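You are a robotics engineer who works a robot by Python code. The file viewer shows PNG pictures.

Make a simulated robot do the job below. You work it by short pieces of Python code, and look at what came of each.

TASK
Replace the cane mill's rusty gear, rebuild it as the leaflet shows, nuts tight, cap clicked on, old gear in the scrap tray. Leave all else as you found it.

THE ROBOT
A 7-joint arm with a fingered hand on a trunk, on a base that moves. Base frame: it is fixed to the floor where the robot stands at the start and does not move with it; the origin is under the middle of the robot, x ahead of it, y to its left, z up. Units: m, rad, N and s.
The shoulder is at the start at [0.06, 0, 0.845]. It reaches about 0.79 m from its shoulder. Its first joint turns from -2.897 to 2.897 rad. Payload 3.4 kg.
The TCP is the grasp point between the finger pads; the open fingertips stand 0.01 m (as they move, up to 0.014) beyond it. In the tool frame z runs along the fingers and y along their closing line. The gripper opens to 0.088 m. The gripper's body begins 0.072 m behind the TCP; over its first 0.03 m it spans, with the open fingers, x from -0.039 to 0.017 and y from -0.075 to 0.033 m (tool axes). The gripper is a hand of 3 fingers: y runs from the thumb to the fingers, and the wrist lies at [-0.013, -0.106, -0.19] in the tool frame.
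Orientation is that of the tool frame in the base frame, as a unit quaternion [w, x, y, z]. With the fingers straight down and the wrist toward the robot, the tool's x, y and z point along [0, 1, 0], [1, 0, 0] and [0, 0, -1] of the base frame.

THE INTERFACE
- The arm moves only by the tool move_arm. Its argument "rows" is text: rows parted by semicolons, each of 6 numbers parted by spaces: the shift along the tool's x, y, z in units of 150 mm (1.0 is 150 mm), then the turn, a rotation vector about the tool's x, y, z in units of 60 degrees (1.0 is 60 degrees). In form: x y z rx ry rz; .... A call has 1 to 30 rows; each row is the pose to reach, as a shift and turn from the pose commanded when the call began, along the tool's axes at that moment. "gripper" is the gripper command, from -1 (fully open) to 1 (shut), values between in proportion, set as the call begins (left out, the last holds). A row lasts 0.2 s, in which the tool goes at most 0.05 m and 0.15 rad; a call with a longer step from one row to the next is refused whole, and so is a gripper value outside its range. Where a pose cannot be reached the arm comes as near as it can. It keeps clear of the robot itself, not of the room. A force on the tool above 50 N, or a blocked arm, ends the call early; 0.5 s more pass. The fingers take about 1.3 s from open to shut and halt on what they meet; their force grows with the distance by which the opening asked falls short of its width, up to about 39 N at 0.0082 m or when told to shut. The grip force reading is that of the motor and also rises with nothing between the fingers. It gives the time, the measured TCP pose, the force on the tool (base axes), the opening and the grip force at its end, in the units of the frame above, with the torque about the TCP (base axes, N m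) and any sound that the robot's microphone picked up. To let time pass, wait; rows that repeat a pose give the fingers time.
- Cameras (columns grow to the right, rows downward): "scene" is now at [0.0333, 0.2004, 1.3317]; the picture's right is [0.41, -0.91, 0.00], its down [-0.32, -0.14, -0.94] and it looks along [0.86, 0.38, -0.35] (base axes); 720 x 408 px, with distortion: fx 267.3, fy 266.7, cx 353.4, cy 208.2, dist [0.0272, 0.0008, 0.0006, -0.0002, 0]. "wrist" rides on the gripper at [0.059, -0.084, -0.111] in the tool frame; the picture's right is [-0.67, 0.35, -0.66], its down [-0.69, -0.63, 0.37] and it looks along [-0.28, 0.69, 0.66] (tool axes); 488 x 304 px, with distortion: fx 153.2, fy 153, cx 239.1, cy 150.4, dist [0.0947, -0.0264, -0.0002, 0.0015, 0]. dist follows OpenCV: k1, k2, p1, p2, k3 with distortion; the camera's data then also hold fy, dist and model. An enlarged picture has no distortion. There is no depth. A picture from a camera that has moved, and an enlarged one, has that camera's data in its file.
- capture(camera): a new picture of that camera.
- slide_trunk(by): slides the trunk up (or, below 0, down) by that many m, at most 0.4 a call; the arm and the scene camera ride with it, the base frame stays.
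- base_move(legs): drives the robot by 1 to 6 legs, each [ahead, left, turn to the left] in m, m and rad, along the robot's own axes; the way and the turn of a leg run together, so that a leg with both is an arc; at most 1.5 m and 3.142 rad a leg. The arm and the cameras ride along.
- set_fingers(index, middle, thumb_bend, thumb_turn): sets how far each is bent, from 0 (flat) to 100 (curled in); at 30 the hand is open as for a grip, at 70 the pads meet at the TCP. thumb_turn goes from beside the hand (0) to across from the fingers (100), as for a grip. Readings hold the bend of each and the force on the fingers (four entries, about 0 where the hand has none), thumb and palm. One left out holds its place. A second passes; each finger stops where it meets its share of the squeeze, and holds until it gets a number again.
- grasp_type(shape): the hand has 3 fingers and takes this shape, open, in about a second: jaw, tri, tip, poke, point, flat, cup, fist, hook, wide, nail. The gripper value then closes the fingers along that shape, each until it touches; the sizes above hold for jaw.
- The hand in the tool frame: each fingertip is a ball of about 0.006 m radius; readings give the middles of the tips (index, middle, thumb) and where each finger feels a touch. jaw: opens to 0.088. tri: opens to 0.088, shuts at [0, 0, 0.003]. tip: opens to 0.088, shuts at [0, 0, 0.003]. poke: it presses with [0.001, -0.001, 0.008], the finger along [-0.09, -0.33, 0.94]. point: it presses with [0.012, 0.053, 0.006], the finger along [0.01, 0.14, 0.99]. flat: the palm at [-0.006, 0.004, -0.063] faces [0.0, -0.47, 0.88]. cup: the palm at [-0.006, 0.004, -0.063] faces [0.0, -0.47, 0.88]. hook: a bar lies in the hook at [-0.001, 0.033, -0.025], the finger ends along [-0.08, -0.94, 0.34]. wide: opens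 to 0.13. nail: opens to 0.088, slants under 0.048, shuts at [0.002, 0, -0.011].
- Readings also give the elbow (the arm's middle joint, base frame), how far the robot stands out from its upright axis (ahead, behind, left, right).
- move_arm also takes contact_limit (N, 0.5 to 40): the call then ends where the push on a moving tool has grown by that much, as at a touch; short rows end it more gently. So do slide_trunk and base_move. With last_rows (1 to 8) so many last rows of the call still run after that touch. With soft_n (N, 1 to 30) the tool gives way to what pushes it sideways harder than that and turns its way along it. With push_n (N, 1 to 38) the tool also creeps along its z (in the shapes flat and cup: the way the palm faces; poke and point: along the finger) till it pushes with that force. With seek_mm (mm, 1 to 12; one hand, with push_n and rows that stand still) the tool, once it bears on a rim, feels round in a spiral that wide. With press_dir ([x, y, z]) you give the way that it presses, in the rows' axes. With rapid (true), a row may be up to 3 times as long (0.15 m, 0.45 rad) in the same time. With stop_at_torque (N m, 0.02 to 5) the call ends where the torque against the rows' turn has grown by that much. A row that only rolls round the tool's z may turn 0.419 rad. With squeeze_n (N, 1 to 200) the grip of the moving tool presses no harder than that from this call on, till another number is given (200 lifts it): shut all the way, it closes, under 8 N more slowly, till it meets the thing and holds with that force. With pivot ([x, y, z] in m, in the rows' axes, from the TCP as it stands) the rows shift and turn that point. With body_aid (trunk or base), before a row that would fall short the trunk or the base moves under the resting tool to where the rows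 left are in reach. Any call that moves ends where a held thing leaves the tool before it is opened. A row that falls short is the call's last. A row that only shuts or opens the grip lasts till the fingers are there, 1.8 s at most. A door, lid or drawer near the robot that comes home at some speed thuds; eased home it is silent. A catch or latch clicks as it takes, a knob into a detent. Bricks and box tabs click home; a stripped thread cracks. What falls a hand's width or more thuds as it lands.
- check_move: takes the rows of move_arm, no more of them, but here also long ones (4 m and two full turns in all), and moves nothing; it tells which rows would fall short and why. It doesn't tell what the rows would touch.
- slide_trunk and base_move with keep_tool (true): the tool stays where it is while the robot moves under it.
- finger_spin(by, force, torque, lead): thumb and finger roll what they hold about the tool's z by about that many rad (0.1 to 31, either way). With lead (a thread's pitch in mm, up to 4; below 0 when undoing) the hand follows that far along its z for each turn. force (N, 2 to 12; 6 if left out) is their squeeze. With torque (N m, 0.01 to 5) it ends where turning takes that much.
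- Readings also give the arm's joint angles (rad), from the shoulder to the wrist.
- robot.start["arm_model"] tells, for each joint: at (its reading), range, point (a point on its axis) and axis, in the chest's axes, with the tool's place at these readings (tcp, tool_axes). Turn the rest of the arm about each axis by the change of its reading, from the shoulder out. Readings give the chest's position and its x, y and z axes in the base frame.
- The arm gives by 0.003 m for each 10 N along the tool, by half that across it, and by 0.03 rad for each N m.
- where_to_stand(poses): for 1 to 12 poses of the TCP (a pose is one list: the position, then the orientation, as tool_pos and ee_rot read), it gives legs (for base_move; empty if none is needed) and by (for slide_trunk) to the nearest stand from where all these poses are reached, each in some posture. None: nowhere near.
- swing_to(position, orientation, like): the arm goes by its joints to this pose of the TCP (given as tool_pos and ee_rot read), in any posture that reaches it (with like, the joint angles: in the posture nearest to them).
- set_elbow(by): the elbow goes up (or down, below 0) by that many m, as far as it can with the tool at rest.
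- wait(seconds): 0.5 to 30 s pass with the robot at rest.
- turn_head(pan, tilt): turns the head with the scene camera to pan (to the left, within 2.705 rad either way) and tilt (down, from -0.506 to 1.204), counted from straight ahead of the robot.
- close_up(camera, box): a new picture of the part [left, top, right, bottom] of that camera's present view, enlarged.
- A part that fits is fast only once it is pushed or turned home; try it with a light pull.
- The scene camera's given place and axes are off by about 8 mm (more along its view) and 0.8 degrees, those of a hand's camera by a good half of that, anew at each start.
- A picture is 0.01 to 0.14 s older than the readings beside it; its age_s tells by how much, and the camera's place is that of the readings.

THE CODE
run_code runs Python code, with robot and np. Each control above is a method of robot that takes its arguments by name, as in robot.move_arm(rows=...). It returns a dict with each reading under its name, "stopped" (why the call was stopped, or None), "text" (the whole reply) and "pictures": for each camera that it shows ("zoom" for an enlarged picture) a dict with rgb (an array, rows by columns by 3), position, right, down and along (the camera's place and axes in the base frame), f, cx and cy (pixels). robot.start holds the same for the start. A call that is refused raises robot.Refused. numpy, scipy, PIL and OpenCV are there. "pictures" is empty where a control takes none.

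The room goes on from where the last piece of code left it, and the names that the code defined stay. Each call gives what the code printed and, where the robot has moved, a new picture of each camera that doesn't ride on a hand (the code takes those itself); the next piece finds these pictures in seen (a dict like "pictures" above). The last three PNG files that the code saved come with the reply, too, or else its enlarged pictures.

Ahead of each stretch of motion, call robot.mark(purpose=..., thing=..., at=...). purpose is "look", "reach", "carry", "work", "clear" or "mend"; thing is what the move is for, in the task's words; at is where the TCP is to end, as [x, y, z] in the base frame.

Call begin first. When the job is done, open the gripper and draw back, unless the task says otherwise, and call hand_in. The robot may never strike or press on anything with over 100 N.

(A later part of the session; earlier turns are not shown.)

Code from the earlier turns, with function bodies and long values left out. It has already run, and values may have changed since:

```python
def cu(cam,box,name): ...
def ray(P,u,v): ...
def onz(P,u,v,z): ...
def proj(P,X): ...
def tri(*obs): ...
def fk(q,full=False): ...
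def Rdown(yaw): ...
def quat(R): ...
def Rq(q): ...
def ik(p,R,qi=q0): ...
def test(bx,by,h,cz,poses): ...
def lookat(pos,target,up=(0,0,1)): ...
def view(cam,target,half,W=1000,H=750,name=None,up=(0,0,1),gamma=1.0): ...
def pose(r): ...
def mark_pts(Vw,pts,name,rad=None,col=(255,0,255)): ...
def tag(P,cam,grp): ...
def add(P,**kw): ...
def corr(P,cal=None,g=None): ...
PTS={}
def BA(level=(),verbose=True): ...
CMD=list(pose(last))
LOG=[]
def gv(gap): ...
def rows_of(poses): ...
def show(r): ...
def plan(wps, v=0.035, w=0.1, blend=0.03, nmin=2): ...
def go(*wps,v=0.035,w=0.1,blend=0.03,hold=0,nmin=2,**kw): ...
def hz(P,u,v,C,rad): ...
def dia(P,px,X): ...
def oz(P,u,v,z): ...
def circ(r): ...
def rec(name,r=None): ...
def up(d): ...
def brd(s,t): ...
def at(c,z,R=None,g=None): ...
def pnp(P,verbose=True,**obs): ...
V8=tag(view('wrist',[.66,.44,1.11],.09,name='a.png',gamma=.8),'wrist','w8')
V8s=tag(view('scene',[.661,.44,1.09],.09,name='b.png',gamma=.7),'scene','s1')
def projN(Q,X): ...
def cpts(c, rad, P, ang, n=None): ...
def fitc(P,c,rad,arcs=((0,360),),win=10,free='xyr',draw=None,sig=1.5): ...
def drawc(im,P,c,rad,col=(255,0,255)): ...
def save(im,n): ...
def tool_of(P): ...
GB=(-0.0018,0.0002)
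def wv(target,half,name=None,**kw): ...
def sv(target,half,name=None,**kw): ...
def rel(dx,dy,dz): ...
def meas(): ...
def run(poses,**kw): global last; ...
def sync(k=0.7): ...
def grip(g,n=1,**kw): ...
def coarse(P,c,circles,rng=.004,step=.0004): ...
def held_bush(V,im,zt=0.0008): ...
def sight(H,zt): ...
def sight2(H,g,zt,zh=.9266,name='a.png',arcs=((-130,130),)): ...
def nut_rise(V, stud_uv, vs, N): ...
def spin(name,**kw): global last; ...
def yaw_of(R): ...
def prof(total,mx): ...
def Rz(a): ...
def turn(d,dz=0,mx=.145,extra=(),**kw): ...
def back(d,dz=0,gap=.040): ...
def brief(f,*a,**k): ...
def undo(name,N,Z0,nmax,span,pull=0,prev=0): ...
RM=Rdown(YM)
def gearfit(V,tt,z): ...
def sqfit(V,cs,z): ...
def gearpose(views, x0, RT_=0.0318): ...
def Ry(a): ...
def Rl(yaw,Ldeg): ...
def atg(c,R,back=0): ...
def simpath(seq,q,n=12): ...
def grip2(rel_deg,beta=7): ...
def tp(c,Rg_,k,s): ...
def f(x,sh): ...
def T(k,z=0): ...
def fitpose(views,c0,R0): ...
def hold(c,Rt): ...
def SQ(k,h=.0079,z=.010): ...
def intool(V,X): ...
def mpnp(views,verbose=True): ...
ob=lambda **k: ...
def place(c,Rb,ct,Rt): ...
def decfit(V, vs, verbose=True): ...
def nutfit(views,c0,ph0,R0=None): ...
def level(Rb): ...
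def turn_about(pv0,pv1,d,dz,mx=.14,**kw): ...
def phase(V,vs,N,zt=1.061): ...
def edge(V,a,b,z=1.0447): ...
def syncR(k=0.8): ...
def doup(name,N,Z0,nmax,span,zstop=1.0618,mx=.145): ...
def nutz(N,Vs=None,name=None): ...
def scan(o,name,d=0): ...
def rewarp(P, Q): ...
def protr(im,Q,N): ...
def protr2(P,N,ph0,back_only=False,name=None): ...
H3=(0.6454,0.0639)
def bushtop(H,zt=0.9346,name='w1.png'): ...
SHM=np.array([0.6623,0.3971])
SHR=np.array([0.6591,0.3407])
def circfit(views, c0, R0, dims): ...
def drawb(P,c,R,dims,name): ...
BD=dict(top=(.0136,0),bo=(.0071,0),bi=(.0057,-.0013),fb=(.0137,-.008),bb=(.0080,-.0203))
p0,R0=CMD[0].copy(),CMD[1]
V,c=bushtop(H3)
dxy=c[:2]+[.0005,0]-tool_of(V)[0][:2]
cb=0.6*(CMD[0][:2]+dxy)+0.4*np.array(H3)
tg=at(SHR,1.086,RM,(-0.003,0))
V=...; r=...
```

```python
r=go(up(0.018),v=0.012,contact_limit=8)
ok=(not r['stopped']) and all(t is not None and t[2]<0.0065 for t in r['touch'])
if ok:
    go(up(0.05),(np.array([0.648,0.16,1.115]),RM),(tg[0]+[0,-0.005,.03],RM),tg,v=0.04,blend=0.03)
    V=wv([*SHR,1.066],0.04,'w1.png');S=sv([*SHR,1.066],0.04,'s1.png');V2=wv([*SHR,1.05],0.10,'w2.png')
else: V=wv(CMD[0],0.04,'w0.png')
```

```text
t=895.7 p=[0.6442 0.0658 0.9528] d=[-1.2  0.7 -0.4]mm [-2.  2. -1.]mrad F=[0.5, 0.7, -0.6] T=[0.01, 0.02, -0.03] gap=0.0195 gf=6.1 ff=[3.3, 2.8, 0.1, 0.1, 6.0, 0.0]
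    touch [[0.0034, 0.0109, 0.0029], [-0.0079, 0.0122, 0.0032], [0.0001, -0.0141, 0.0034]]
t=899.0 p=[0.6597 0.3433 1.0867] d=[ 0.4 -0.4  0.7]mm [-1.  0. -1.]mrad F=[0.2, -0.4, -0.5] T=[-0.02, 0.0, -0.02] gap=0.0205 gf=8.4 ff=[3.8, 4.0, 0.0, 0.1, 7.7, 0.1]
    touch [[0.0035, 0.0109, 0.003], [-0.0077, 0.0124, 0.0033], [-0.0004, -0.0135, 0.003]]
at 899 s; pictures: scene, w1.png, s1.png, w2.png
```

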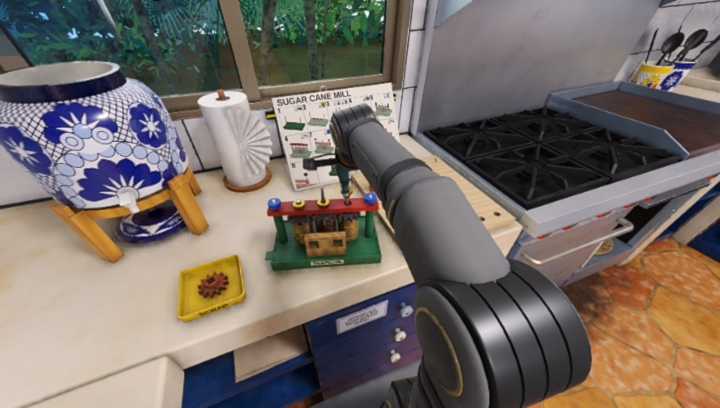

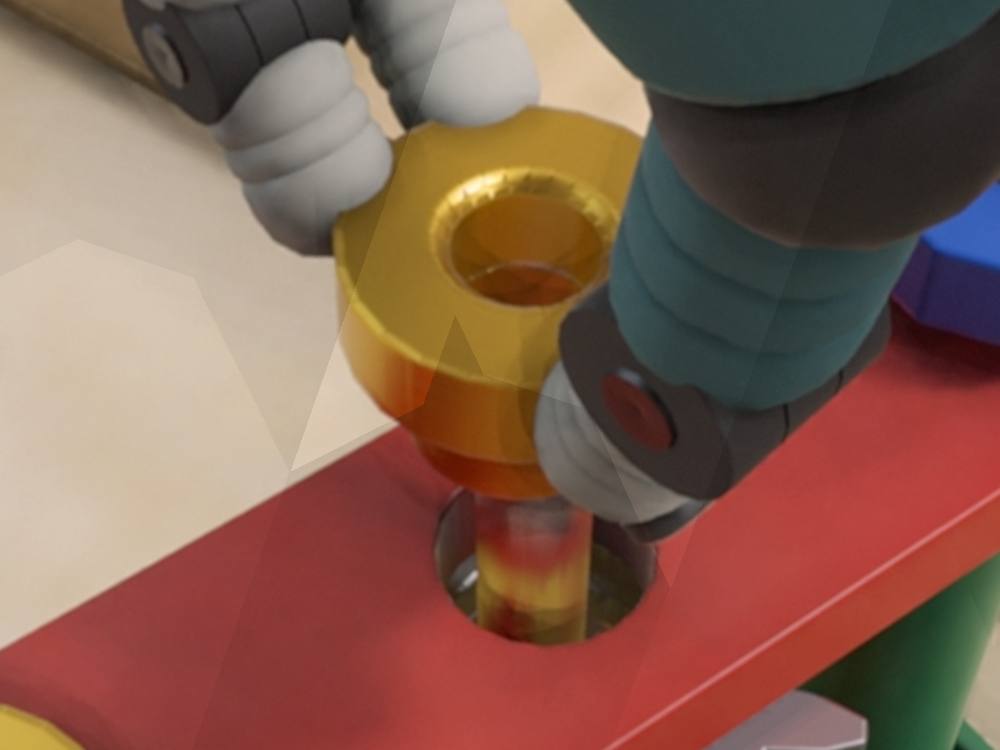

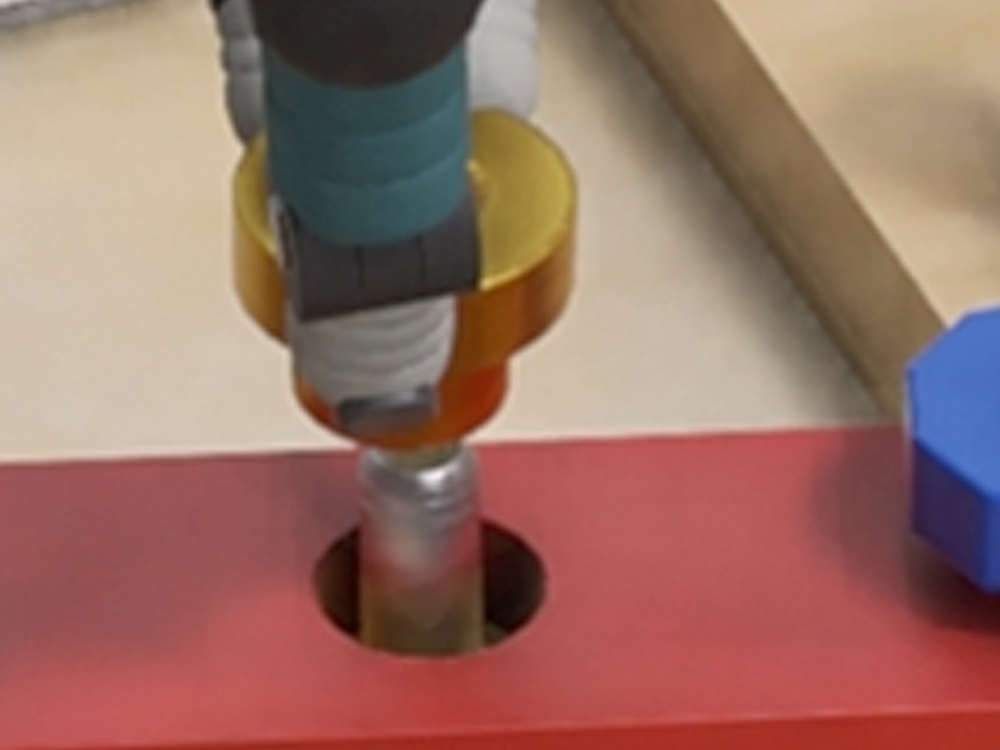

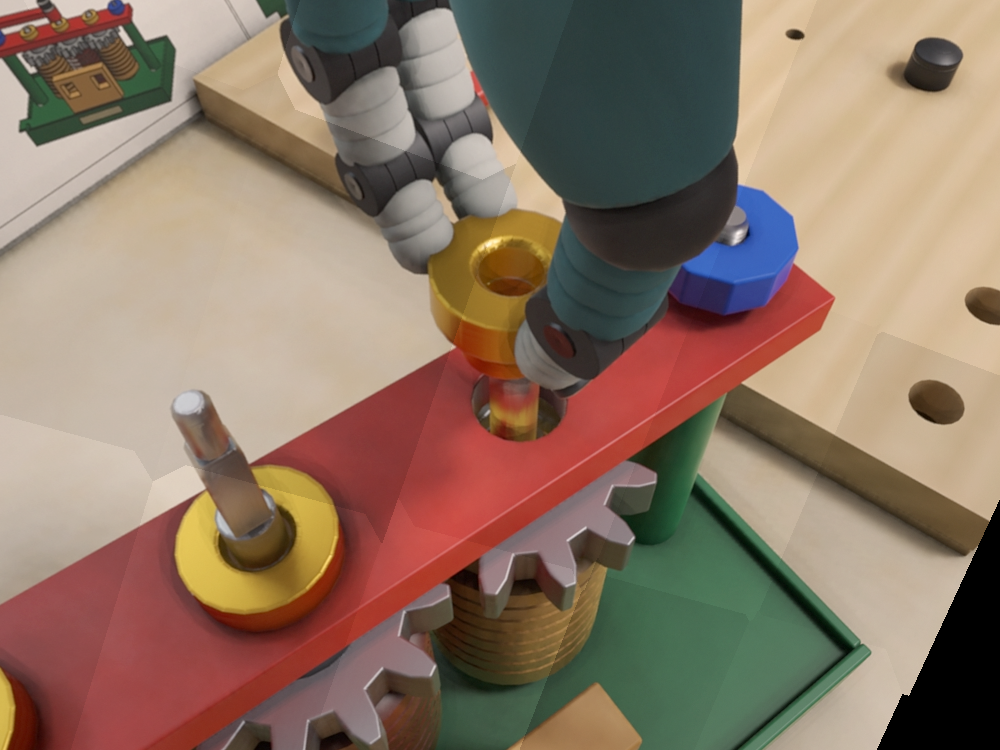

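```python
PTS['hR']=oz(S,430,584,1.0447);PTS['pin']=np.array([0.6622,0.3971,1.0956]);print(PTS['hR'])
mpnp([(V2,dict(pin=(189,403),hR=(519,404),brFR=(835,298),rimFR=(871,652),fpBR=(598,684),fpFR=(641,739),h1=(936,402))),(V,dict(hR=(546,558)))])
obV=dict(top=[(410,134),(540,106),(590,116),(640,137),(336,222),(340,275),(375,330),(430,368),(510,385)],bo=[(430,235),(455,190),(520,167),(570,176),(612,205),(445,272)],bi=[(450,252),(475,210),(525,194),(575,208),(602,245),(475,292),(530,305),(580,290)],fb=[(348,362),(385,412),(450,452),(520,464)],bb=[(425,455),(465,486),(520,499)])
obS=dict(top=[(485,108),(530,125),(565,158),(577,195),(560,240),(520,273),(490,287),(235,190),(245,152),(240,220),(270,255)],fb=[(572,285),(552,325),(510,355),(460,372),(240,290),(275,337)],bb=[(503,405),(470,434),(400,451),(340,435),(305,407)])
c,Rb=circfit([(V,obV),(S,obS)],np.array([*SHR,1.085]),np.eye(3),BD)
print('bottom',c+Rb@[0,0,-.02],intool(V,c))
# shaft axis from its two silhouettes
def axis2(obs,z):
    A=[];b=[]
    for P,u,v in obs:
        X=oz(P,u,v,z)[:2];o=corr(P)['position'][:2];d=(X-o)/np.linalg.norm(X-o);n=np.array([-d[1],d[0]]);A.append(n);b.append(n@X)
    return np.linalg.lstsq(np.array(A),np.array(b),rcond=None)[0]
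sh=axis2([(S,422,560),(V,533,560)],1.05);print('shaft',sh,'hole',PTS['hR'])
ax=0.6*sh+0.4*PTS['hR'][:2]
Rt=level(Rb) if Rb[2,2]<0.9998 else Rb
t1=place(c,Rb,[*ax,1.082],Rt);t2=place(c,Rb,[*ax,1.051],Rt)
print(ax,t1[0]-CMD[0])
if np.linalg.norm(t1[0]-CMD[0])<.007:
    go(t1,t2,v=0.0035,w=0.03,blend=0.0015,contact_limit=2.5)
    V=wv([*SHR,1.055],0.04,'w1.png');S=sv([*SHR,1.055],0.04,'s1.png')
```

```text
[0.6582 0.34   1.0447]
pnp [ 0.9  0.6  0.2  1.3 -0.5 -0.8] res [-0.3  0.2  0.1 -1.  -0.7  1.5 -0.2  0.5 -0.2 -0.9  0.9  0.7  0.2 -0.3 -0.2 -0.9]
centre [0.6597 0.3412 1.085 ] normal [-0.0296 -0.0395  0.9988] tilt 2.8 rms 1.2
bottom [0.6603 0.342  1.065 ] [-0.0024 -0.0006  0.002 ]
shaft [0.6592 0.3405] hole [0.6582 0.34   1.0447]
[0.6588 0.3403] [-0.0009 -0.0008 -0.0031]
t=901.6 p=[0.659  0.3436 1.0637] d=[ 0.6  0.8 -0.1]mm [-0.  1. -1.]mrad F=[0.6, -0.3, -0.7] T=[0.0, -0.01, -0.01] gap=0.0204 gf=8.9 ff=[3.4, 5.5, 0.1, 0.1, 8.3, 0.0]
   STOP stopped in row 11: the force on the tool changed by as much as was asked; the commanded pose now lies on the row's line, as far along as the tool got
    touch [[0.0039, 0.011, 0.0019], [-0.0086, 0.0113, 0.0028], [-0.0002, -0.0122, 0.003]]
at 902 s; pictures: scene, w1.png, s1.png
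```

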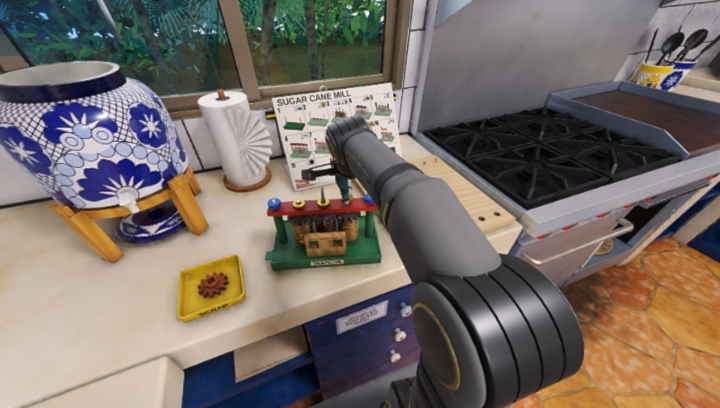

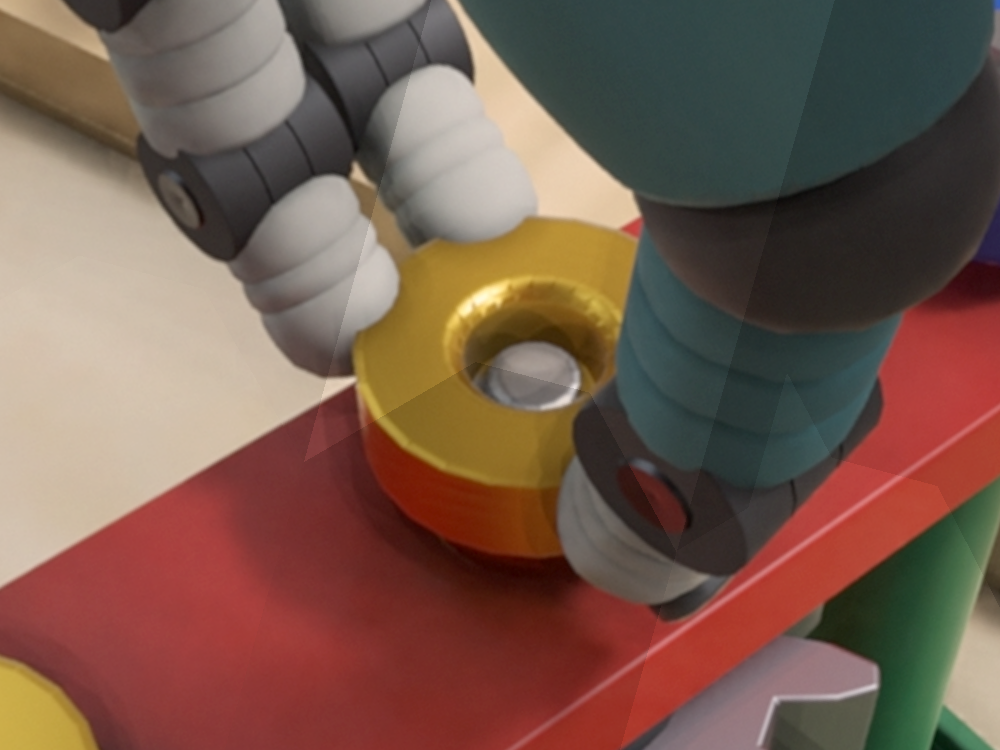

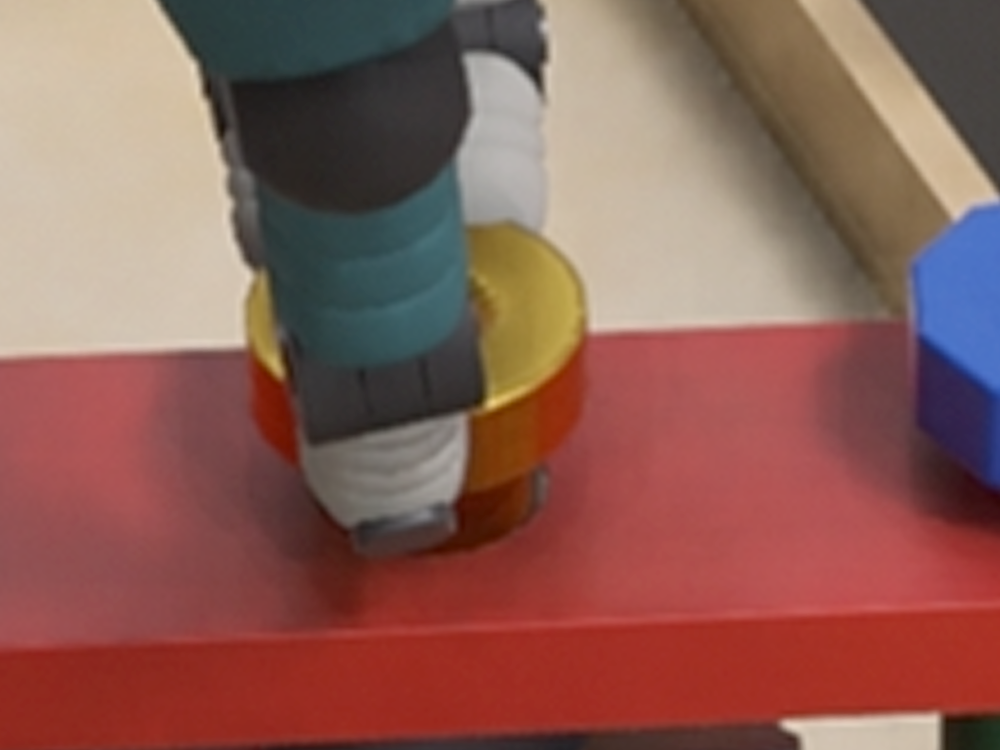

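```python
go(rel(-0.0002,-0.0005,-0.0006),rel(-0.0002,-0.0005,-0.012),v=0.003,blend=0.001,contact_limit=3.5)
V=wv([*SHR,1.055],0.04,'w1.png');S=sv([*SHR,1.055],0.04,'s1.png')
```

```text
t=903.2 p=[0.6584 0.3429 1.0546] d=[0.2 0.5 2.8]mm [ 0.  0. -1.]mrad F=[0.1, -0.9, 3.0] T=[0.04, -0.05, -0.01] gap=0.0205 gf=9.1 ff=[4.0, 5.0, 0.0, 0.1, 8.7, 0.0]
    touch [[0.0042, 0.0103, 0.0031], [-0.0094, 0.0117, 0.0036], [-0.0007, -0.0143, 0.0025]]
at 903 s; pictures: scene, w1.png, s1.png
```

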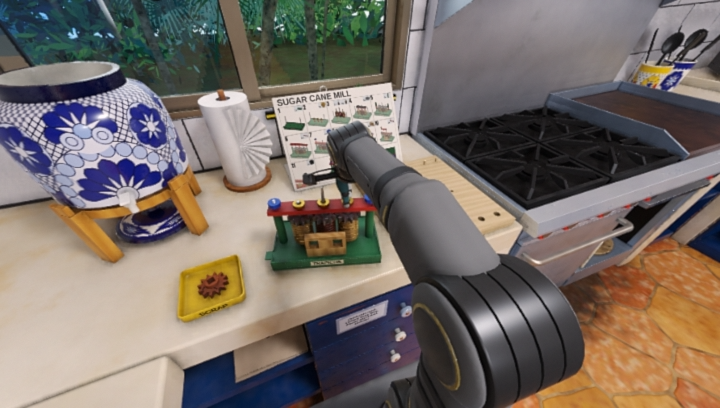

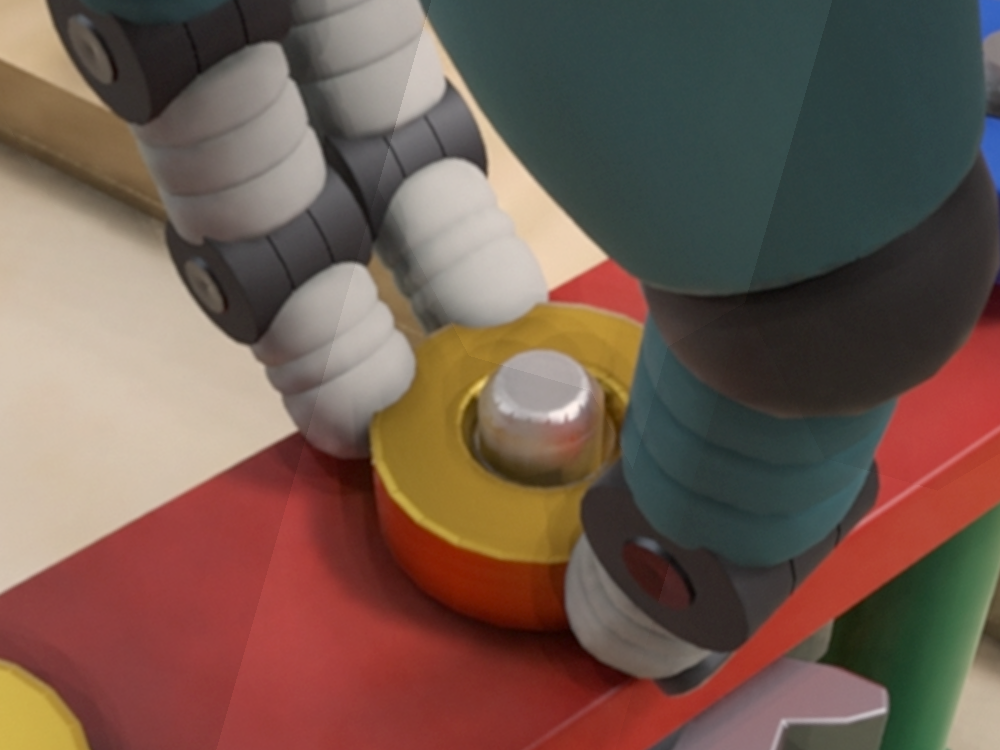

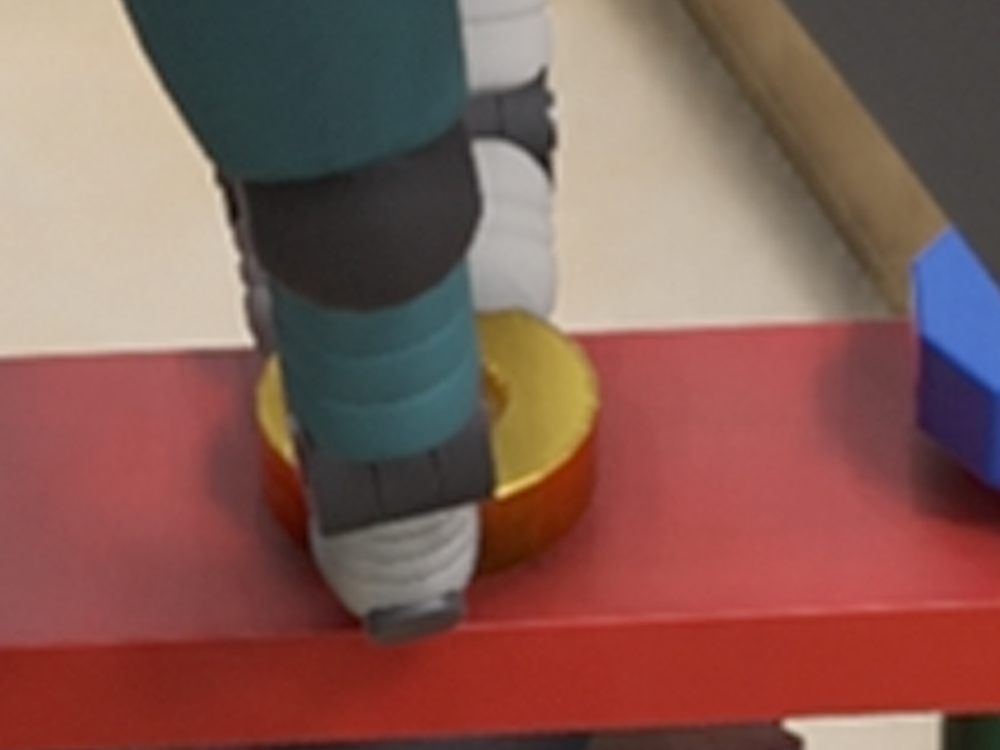

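```python
for (p,R),r in LOG:
    if r['time_s']<75 and r['gripper_force']>5: print(r['time_s'],p.round(4),r.get('mean force',r['force']),r['ft_torque'],r['finger_gap'],r['finger forces'],r.get('touch'))
Rc_=Rl(0.085,15);print(Rc_[:,2])
tg=(np.array([0.855,0.132,0.945])-0.035*Rc_[:,2],Rc_)
ps=plan([(CMD[0]+[0,0,0.06],CMD[1]),(np.array([0.80,0.2,1.10]),Rl(0.05,10)),tg,(np.array([0.855,0.132,0.94]),Rc_)],0.04,0.1,0.03,2)
print(robot.check_move(rows=rows_of(ps))['text'])
save(V8s['rgb'],'a.png');save(V8['rgb'],'b.png')
```

```text
13.0 [0.662  0.3993 1.0965] [0.2, 0.21, -0.05] [0.04, 0.01, 0.0] 0.0117 [9.2, 4.0, 0.1, 0.0, 12.7, 0.1] [[0.0036, 0.0088, 0.0038], [-0.0069, 0.0087, 0.0036], [-0.0002, -0.0102, 0.0023]]
14.4 [0.662  0.3993 1.1065] [-0.9, 0.2, -0.9] [0.02, -0.02, -0.01] 0.0105 [11.6, 6.0, 0.0, 0.0, 19.3, 0.0] [[0.0061, 0.0079, 0.003], [-0.008, 0.0088, 0.0034], [-0.0003, -0.0098, 0.0019]]
19.0 [0.7308 0.0179 0.95  ] [-0.8, -0.2, 0.3] [0.01, -0.01, 0.0] 0.0121 [8.3, 4.7, 0.0, 0.1, 10.3, 0.0] [[0.0033, 0.009, 0.0042], [-0.0062, 0.0102, 0.0033], [0.0002, -0.0098, 0.003]]
20.9 [0.7308 0.0179 0.933 ] [-0.1, 0.0, 1.7] [0.01, -0.01, 0.0] 0.0125 [8.6, 5.1, 0.0, 0.0, 10.4, 0.1] [[0.0047, 0.0094, 0.0039], [-0.0061, 0.0092, 0.0036], [-0.0005, -0.0104, 0.0032]]
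30.4 [0.6624 0.3989 1.0785] [0.14, -0.13, 0.24] [0.0, -0.05, 0.02] 0.0178 [6.9, 2.4, 0.0, 0.0, 9.0, 0.1] [[0.0037, 0.0109, 0.0031], [-0.0068, 0.0077, 0.003], [0.0004, -0.0135, 0.0024]]
32.7 [0.6624 0.3989 1.1205] [0.4, -0.7, -0.8] [-0.01, -0.05, 0.01] 0.0167 [8.4, 4.8, 0.0, 0.1, 12.7, 0.0] [[0.0049, 0.0102, 0.003], [-0.0063, 0.0084, 0.0038], [-0.001, -0.0127, 0.0019]]
37.2 [0.8581 0.1362 0.985 ] [0.0, 0.5, -1.3] [-0.06, 0.02, 0.0] 0.0166 [8.8, 6.1, 0.0, 0.0, 13.2, 0.0] [[0.004, 0.0093, 0.003], [-0.0073, 0.0089, 0.0047], [-0.0021, -0.0124, 0.0019]]
39.7 [0.8571 0.1292 0.958 ] [0.5, -0.3, -0.8] [0.0, -0.04, -0.01] 0.0166 [9.0, 5.4, 0.0, 0.0, 13.0, 0.1] [[0.0036, 0.0102, 0.0028], [-0.0081, 0.0081, 0.0044], [-0.001, -0.0127, 0.0023]]
41.6 [0.8571 0.1292 0.939 ] [0.4, 0.9, 0.2] [0.02, -0.02, -0.02] 0.0166 [10.1, 4.7, 0.0, 0.0, 13.1, 0.1] [[0.0042, 0.0102, 0.0032], [-0.0074, 0.0082, 0.0033], [-0.0003, -0.0129, 0.002]]
51.0 [0.6591 0.3421 1.0548] [0.82, 0.16, 0.56] [-0.01, 0.02, -0.01] 0.0223 [7.5, 2.8, 0.0, 0.0, 9.8, 0.1] [[0.0048, 0.0132, 0.0033], [-0.0073, 0.0139, 0.0032], [-0.0002, -0.0129, 0.0018]]
53.3 [0.6591 0.3421 1.0948] [-0.2, -0.7, -1.3] [0.01, 0.02, -0.02] 0.022 [6.6, 2.9, 0.0, 0.0, 9.3, 0.1] [[0.0043, 0.012, 0.0027], [-0.0063, 0.0135, 0.0034], [0.0, -0.0133, 0.0019]]
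56.6 [0.6448 0.0661 0.971 ] [-0.2, 0.5, -0.1] [0.01, -0.02, -0.02] 0.0225 [7.5, 4.0, 0.0, 0.1, 10.7, 0.1] [[0.0036, 0.012, 0.0033], [-0.0081, 0.0134, 0.0024], [0.0, -0.0126, 0.0019]]
57.7 [0.6452 0.0671 0.952 ] [0.3, 0.0, -0.3] [-0.02, 0.01, 0.03] 0.0225 [7.4, 4.0, 0.0, 0.1, 10.7, 0.0] [[0.0054, 0.0118, 0.0028], [-0.0079, 0.0129, 0.0024], [0.0, -0.0128, 0.0017]]
59.7 [0.6452 0.0671 0.931 ] [0.1, 0.2, 0.4] [0.0, 0.04, 0.0] 0.0225 [7.6, 4.0, 0.0, 0.1, 12.0, 0.0] [[0.004, 0.0122, 0.0028], [-0.0078, 0.013, 0.0034], [0.0, -0.0135, 0.003]]
69.7 [0.6623 0.3996 1.0548] [0.24, 0.16, 0.14] [-0.03, -0.02, -0.02] 0.0216 [5.9, 4.5, 0.0, 0.0, 9.9, 0.0] [[0.0035, 0.011, 0.0034], [-0.0089, 0.0117, 0.0026], [0.0, -0.0145, 0.0017]]
73.4 [0.6623 0.3996 1.1298] [-0.7, 0.3, 0.2] [-0.03, 0.0, 0.03] 0.0209 [5.4, 4.4, 0.0, 0.0, 10.3, 0.0] [[0.0037, 0.0098, 0.003], [-0.0098, 0.0122, 0.0032], [-0.0004, -0.0144, 0.0019]]
[ 0.022  -0.2579 -0.9659]
every row is in reach
fingertips at the last pose, as now bent (base frame): [[0.868, 0.137, 0.937], [0.871, 0.124, 0.941], [0.837, 0.13, 0.938]]
at 903 s; pictures: scene, a.png, b.png
```

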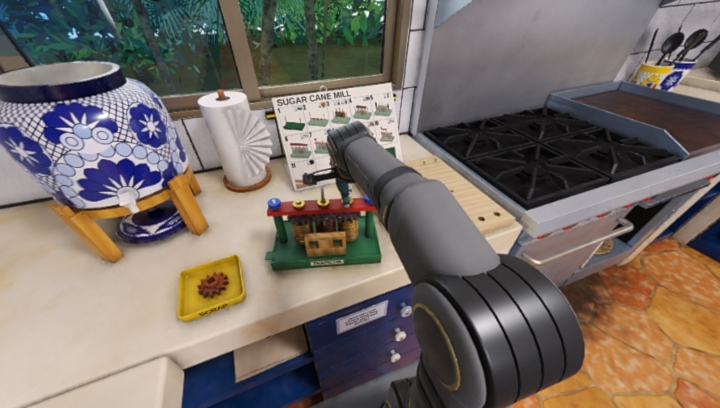

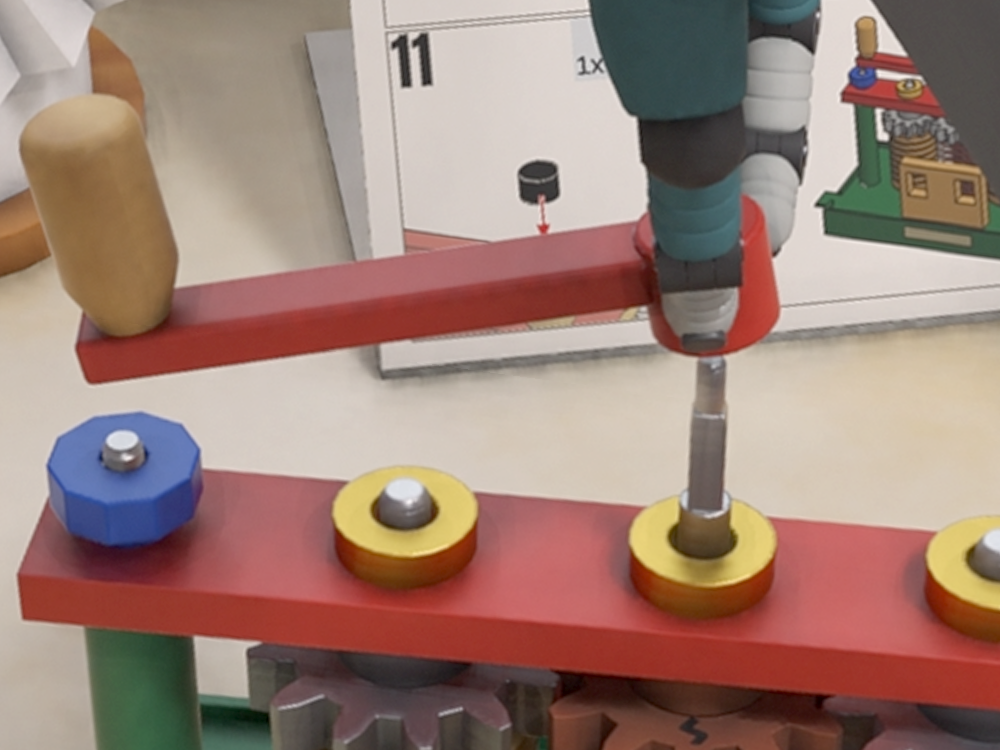

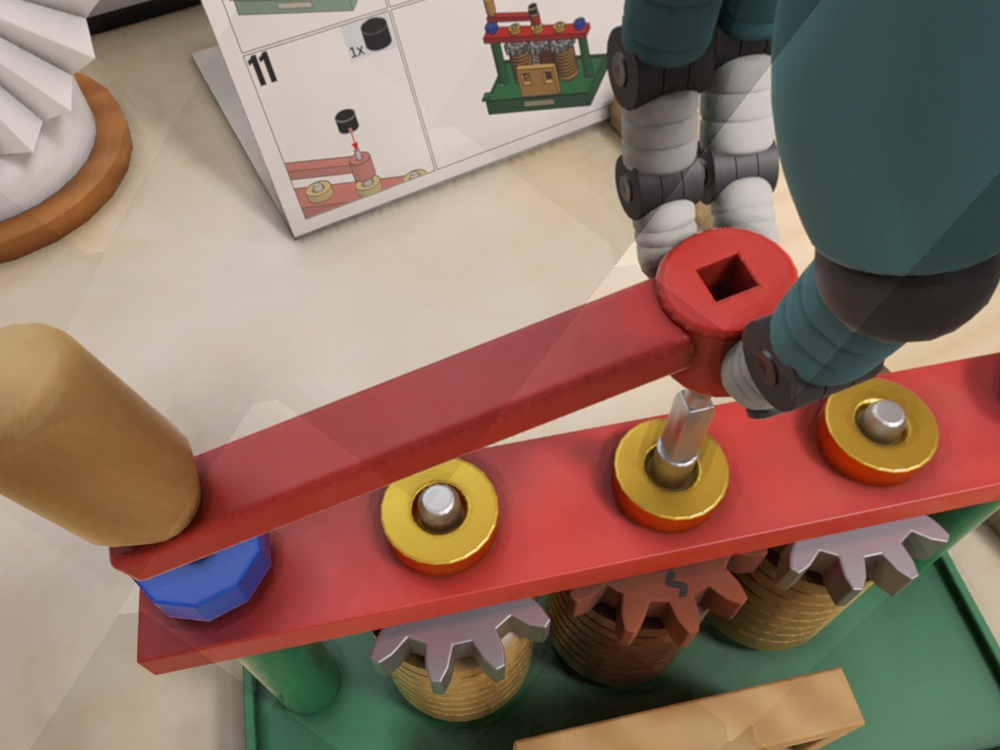

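```python
robot.mark(purpose='clear',thing='right bush',at=[*CMD[0][:2],1.11])
p0,R0=CMD[0].copy(),CMD[1]
run([(p0+[0,0,.003],R0)]*3,gripper=gv(0.040))
robot.mark(purpose='reach',thing='crank hub',at=[0.855,0.132,0.943])
go((p0+[0,0,0.065],R0),(np.array([0.80,0.20,1.10]),Rl(0.05,10)),tg,v=0.04,blend=0.04)
V=wv([0.852,0.17,0.945],0.09,'w1.png');V2=wv([0.855,0.13,0.945],0.03,'w2.png')
S=sv([*SHM,1.06],0.13,'s1.png')
```

```text
t=904.4 p=[0.6586 0.3427 1.0566] d=[0.3 0.3 1.8]mm [ 1.  2. -1.]mrad F=[0.0, -0.19, -0.12] T=[-0.01, 0.01, 0.04] gap=0.0371 gf=0.0 ff=[0.0, 0.1, 0.0, 0.0, 0.0, 0.0]
t=907.7 p=[0.856  0.141  0.9809] d=[ 1.8 -0.   2. ]mm [ 0.  3. -5.]mrad F=[-0.1, 0.5, -0.8] T=[-0.02, 0.01, -0.03] gap=0.0392 gf=0.1 ff=[0.0, 0.0, 0.1, 0.0, 0.0, 0.1]
at 908 s; pictures: scene, w1.png, w2.png, s1.png
```

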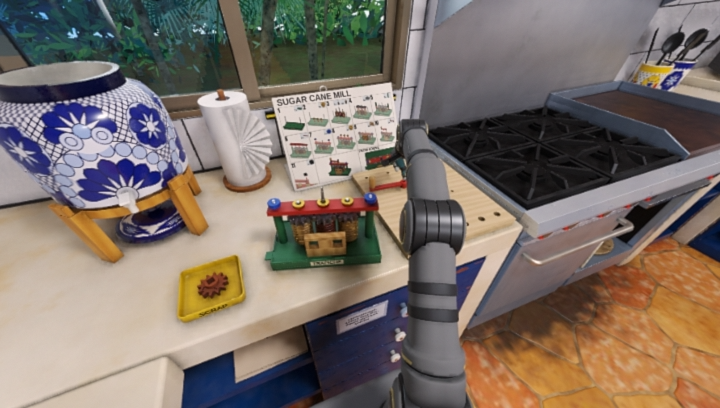

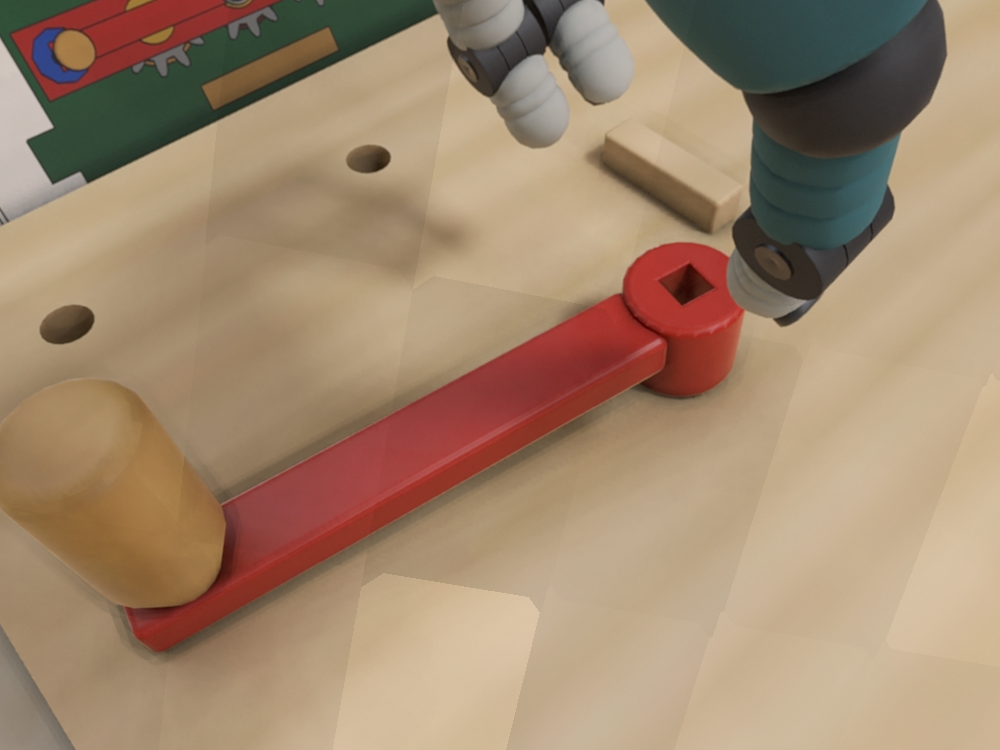

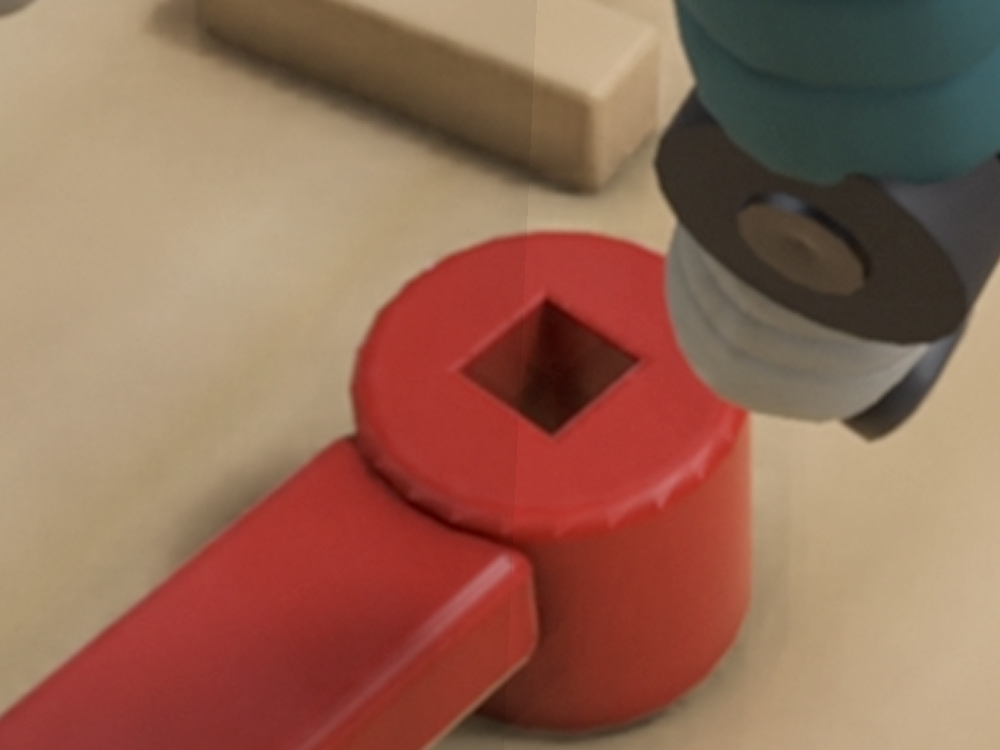

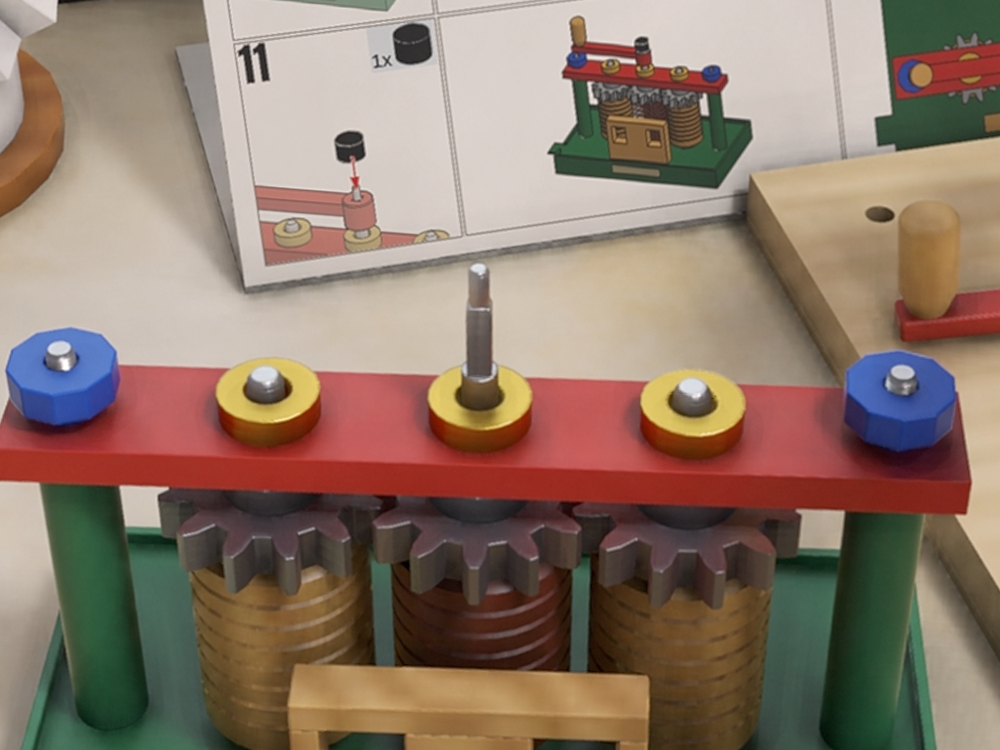

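```python
S2=sv([0.853,0.18,0.945],0.08,'s2.png')
zt=0.9487
sq=np.array([oz(V2,*q,zt) for q in [(546,295),(642,359),(554,438),(459,371)]]);print(sq,sq.mean(0),np.linalg.norm(np.roll(sq,1,0)-sq,axis=1))
print('block',oz(V2,597,190,.9266),oz(V,605,160,.9266),oz(V,740,215,.9266))
print('arm front bottom edge',oz(V,160,652,.9266),oz(V2,535,655,.9365))
x=fitc(V2,[*sq.mean(0)[:2],zt],.0115,arcs=((-90,30),),win=25)
print(tool_of(V2)[0],CMD[0])
```

```text
[[0.8584 0.1259 0.9487]
 [0.8506 0.1258 0.9487]
 [0.8498 0.134  0.9487]
 [0.8575 0.1341 0.9487]] [0.8541 0.1299 0.9487] [0.0082 0.0078 0.0083 0.0077]
block [0.8796 0.0988 0.9266] [0.9143 0.106  0.9266] [0.8811 0.0893 0.9266]
arm front bottom edge [0.8445 0.2416 0.9266] [0.8463 0.139  0.9365]
  circle [0.8527 0.1345 0.9487] dia 0.0183 med res px 1.77
[0.8566 0.1408 0.9806] [0.8542 0.141  0.9788]
at 908 s; pictures: s2.png
```

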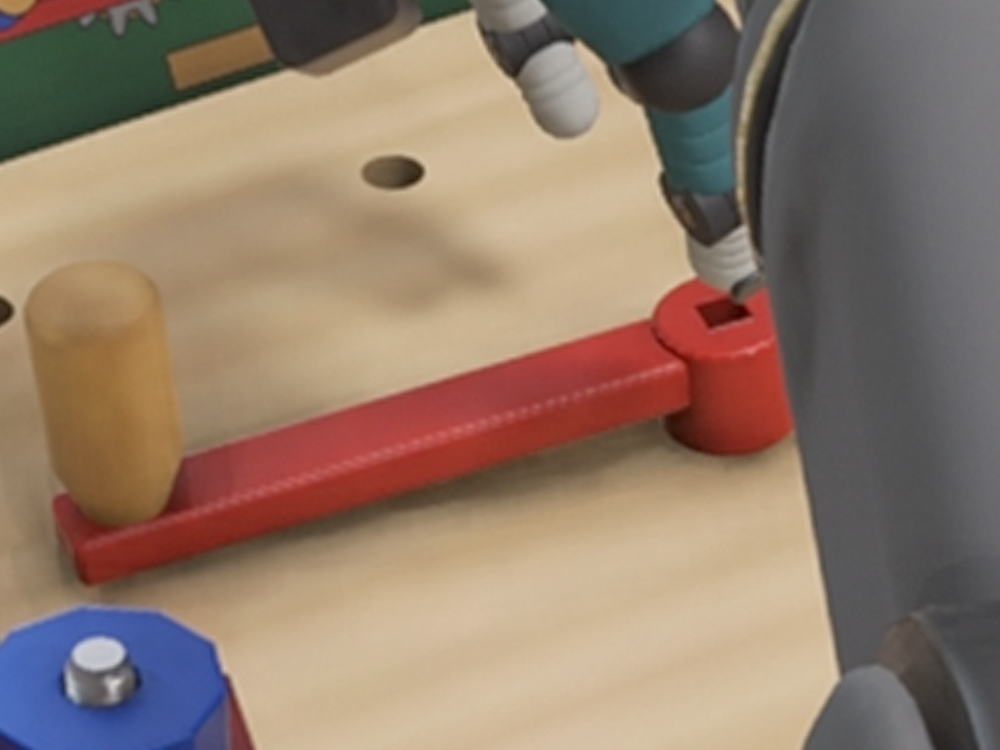

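```python
print(tri((corr(V2),550,366),(corr(S2),723,313)))
print('end front bottom',tri((corr(V),160,652),(corr(S2),88,585)),'front top',tri((corr(V),150,635),(corr(S2),78,545)),'back top',tri((corr(V),122,606),(corr(S2),53,497)))
print('arm front top at hub',tri((corr(V2),522,555),(corr(S2),686,364)))
for q,w in zip([(546,295),(642,359),(554,438),(459,371)],[(735,297),(752,318),(711,329),(695,307)]): print(tri((corr(V2),*q),(corr(S2),*w)))
```

```text
(array([0.8528, 0.1315, 0.9502]), [0.0004, 0.0004])
end front bottom (array([0.8449, 0.2422, 0.9269]), [0.0008, 0.0008]) front top (array([0.8453, 0.2425, 0.9341]), [0.0017, 0.0017]) back top (array([0.849 , 0.2445, 0.941 ]), [0.0025, 0.0025])
arm front top at hub (array([0.8462, 0.1404, 0.9463]), [0.0003, 0.0003])
(array([0.857 , 0.1277, 0.95  ]), [0.0006, 0.0006])
(array([0.8489, 0.1279, 0.9509]), [0.0004, 0.0004])
(array([0.8486, 0.1353, 0.9504]), [0.0002, 0.0002])
(array([0.8568, 0.135 , 0.9495]), [0.0003, 0.0003])
at 908 s; pictures: none, as the robot has not moved
```

```python
syncR(.8)
Rc_=Rl(0.015,15);gp=np.array([0.8533,0.1303,0.9412])
tg=(gp-Rc_@[-0.0018,0,0.003],Rc_)
go((tg[0]-0.018*Rc_[:,2],Rc_),tg,v=0.012,blend=0.008,contact_limit=3)
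V=wv(gp,0.035,'w0.png');print(intool(V,gp))
r=grip(1,2,squeeze_n=15)
V=wv(gp,0.035,'w1.png')
```

```text
sync [ 0.5  1.9 -4.2] [0.8557 0.141  0.9804]
t=909.7 p=[0.8522 0.1323 0.9432] d=[-1.1 -0.5 -0.5]mm [-1.  1.  1.]mrad F=[-1.0, -0.2, -1.6] T=[0.02, -0.01, -0.03] gap=0.0392 gf=0.1 ff=[0.1, 0.0, 0.0, 0.1, 0.0, 0.0]
[-0.0017  0.0005  0.0017]
t=911.5 p=[0.8521 0.1323 0.9429] d=[-1.1 -0.6 -0.8]mm [-1.  1.  1.]mrad F=[0.1, -0.01, -0.01] T=[-0.03, -0.03, 0.01] gap=0.0159 gf=10.4 ff=[4.7, 5.4, 0.0, 0.0, 9.9, 0.0]
    touch [[0.0028, 0.011, 0.0029], [-0.0083, 0.0124, 0.0035], [-0.0002, -0.01, 0.0034]]
at 912 s; pictures: scene, w0.png, w1.png
```

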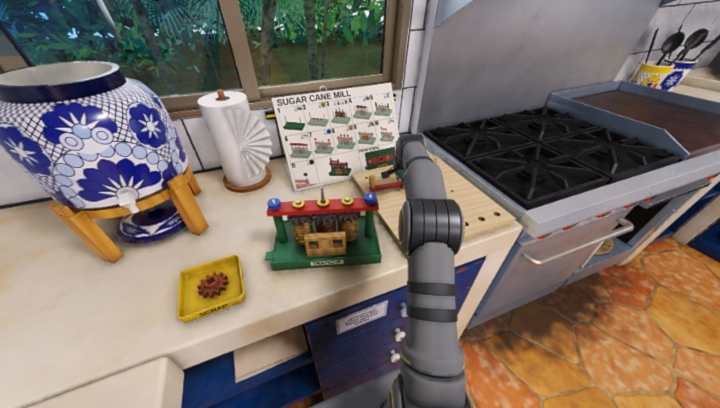

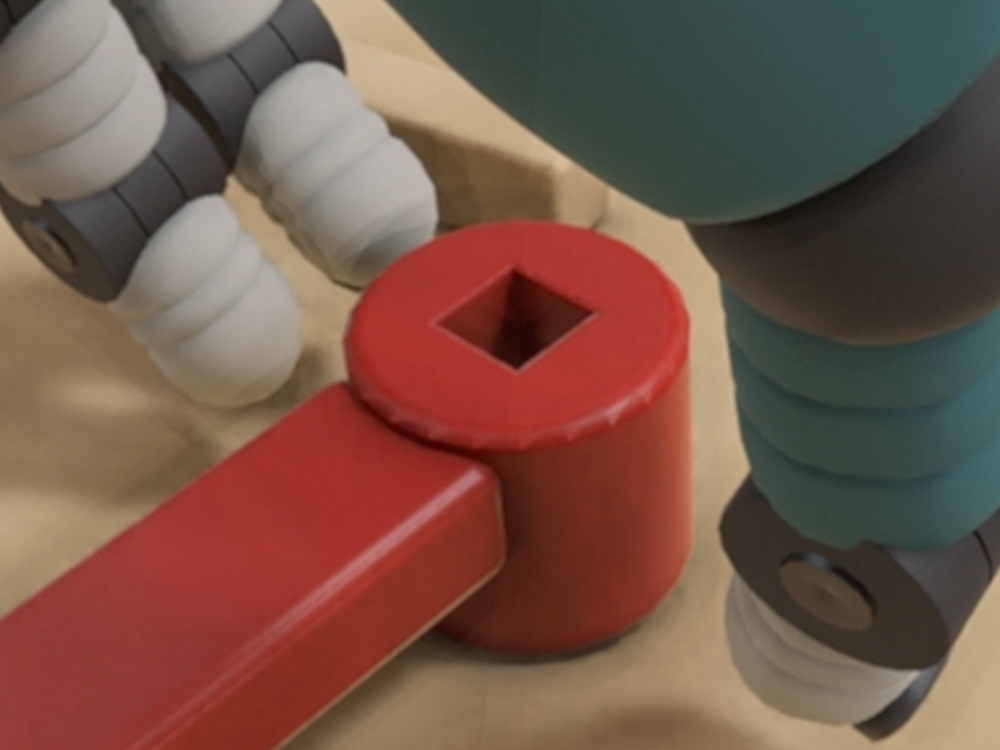

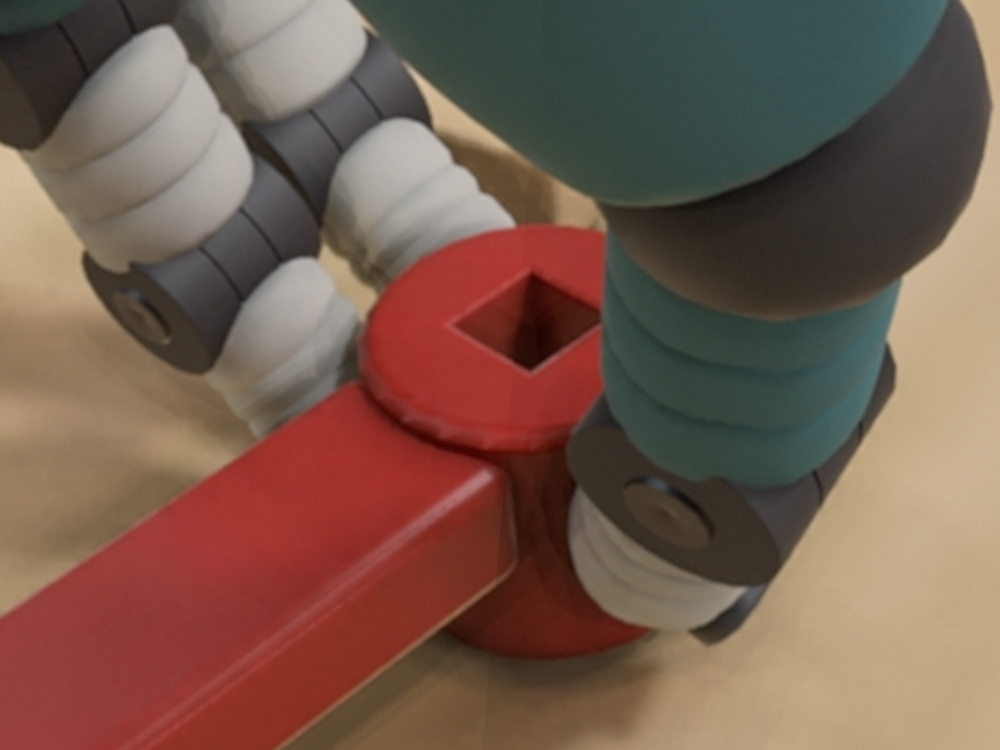

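```python
robot.mark(purpose='carry',thing='crank to the middle shaft',at=[0.6622,0.399,1.08])
r=go((CMD[0]+[0,0,0.012],Rl(0.015,12)),(CMD[0]+[-0.003,0,0.05],Rl(0.0,3)),v=0.015,w=0.06,blend=0.01,squeeze_n=15)
ok=all(t is not None and t[2]<0.0065 for t in r['touch']) and r['finger_gap']>0.0135
V0=wv(CMD[0]+[0,0.04,0],0.09,'w0.png')
if ok:
    Rq=Rdown(-0.058);tg=at(SHM,1.121,Rq,(-0.002,0))
    go((np.array([0.78,0.17,1.125]),Rdown(-0.03)),(tg[0]+[0.003,-0.01,.028],Rq),tg,v=0.032,blend=0.035)
    V=wv([*SHM,1.105],0.035,'w1.png');S=sv([0.664,0.44,1.10],0.085,'s1.png');V2=wv([0.664,0.43,1.09],0.12,'w2.png')
```

```text
t=913.3 p=[0.8496 0.1334 0.9919] d=[-0.7  0.5 -1.7]mm [ 2. -3.  4.]mrad F=[-0.1, 0.2, -0.3] T=[-0.03, 0.01, 0.04] gap=0.0158 gf=15.0 ff=[7.5, 7.2, 0.1, 0.0, 13.3, 0.1]
    touch [[0.0048, 0.0099, 0.0035], [-0.0088, 0.0123, 0.0025], [-0.0003, -0.0103, 0.0029]]
Traceback (most recent call last):
  File "code14", line 45, in go
    return run(ps,**kw)
  File "code35", line 12, in run
    pm,Rm=meas()
          ~~~~^^
  File "code35", line 6, in meas
    return 0.6*(np.array(P['position'])-R@PCT)+0.4*pose(last)[0],R
                                                   ~~~~^^^^^^
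  File "code12", line 2, in pose
    def pose(r): return np.array(r['tool_pos']),Rq(r['ee_rot'])
                                                ~~^^^^^^^^^^^^^
TypeError: 'numpy.ndarray' object is not callable
at 917 s; pictures: scene, w0.png
```

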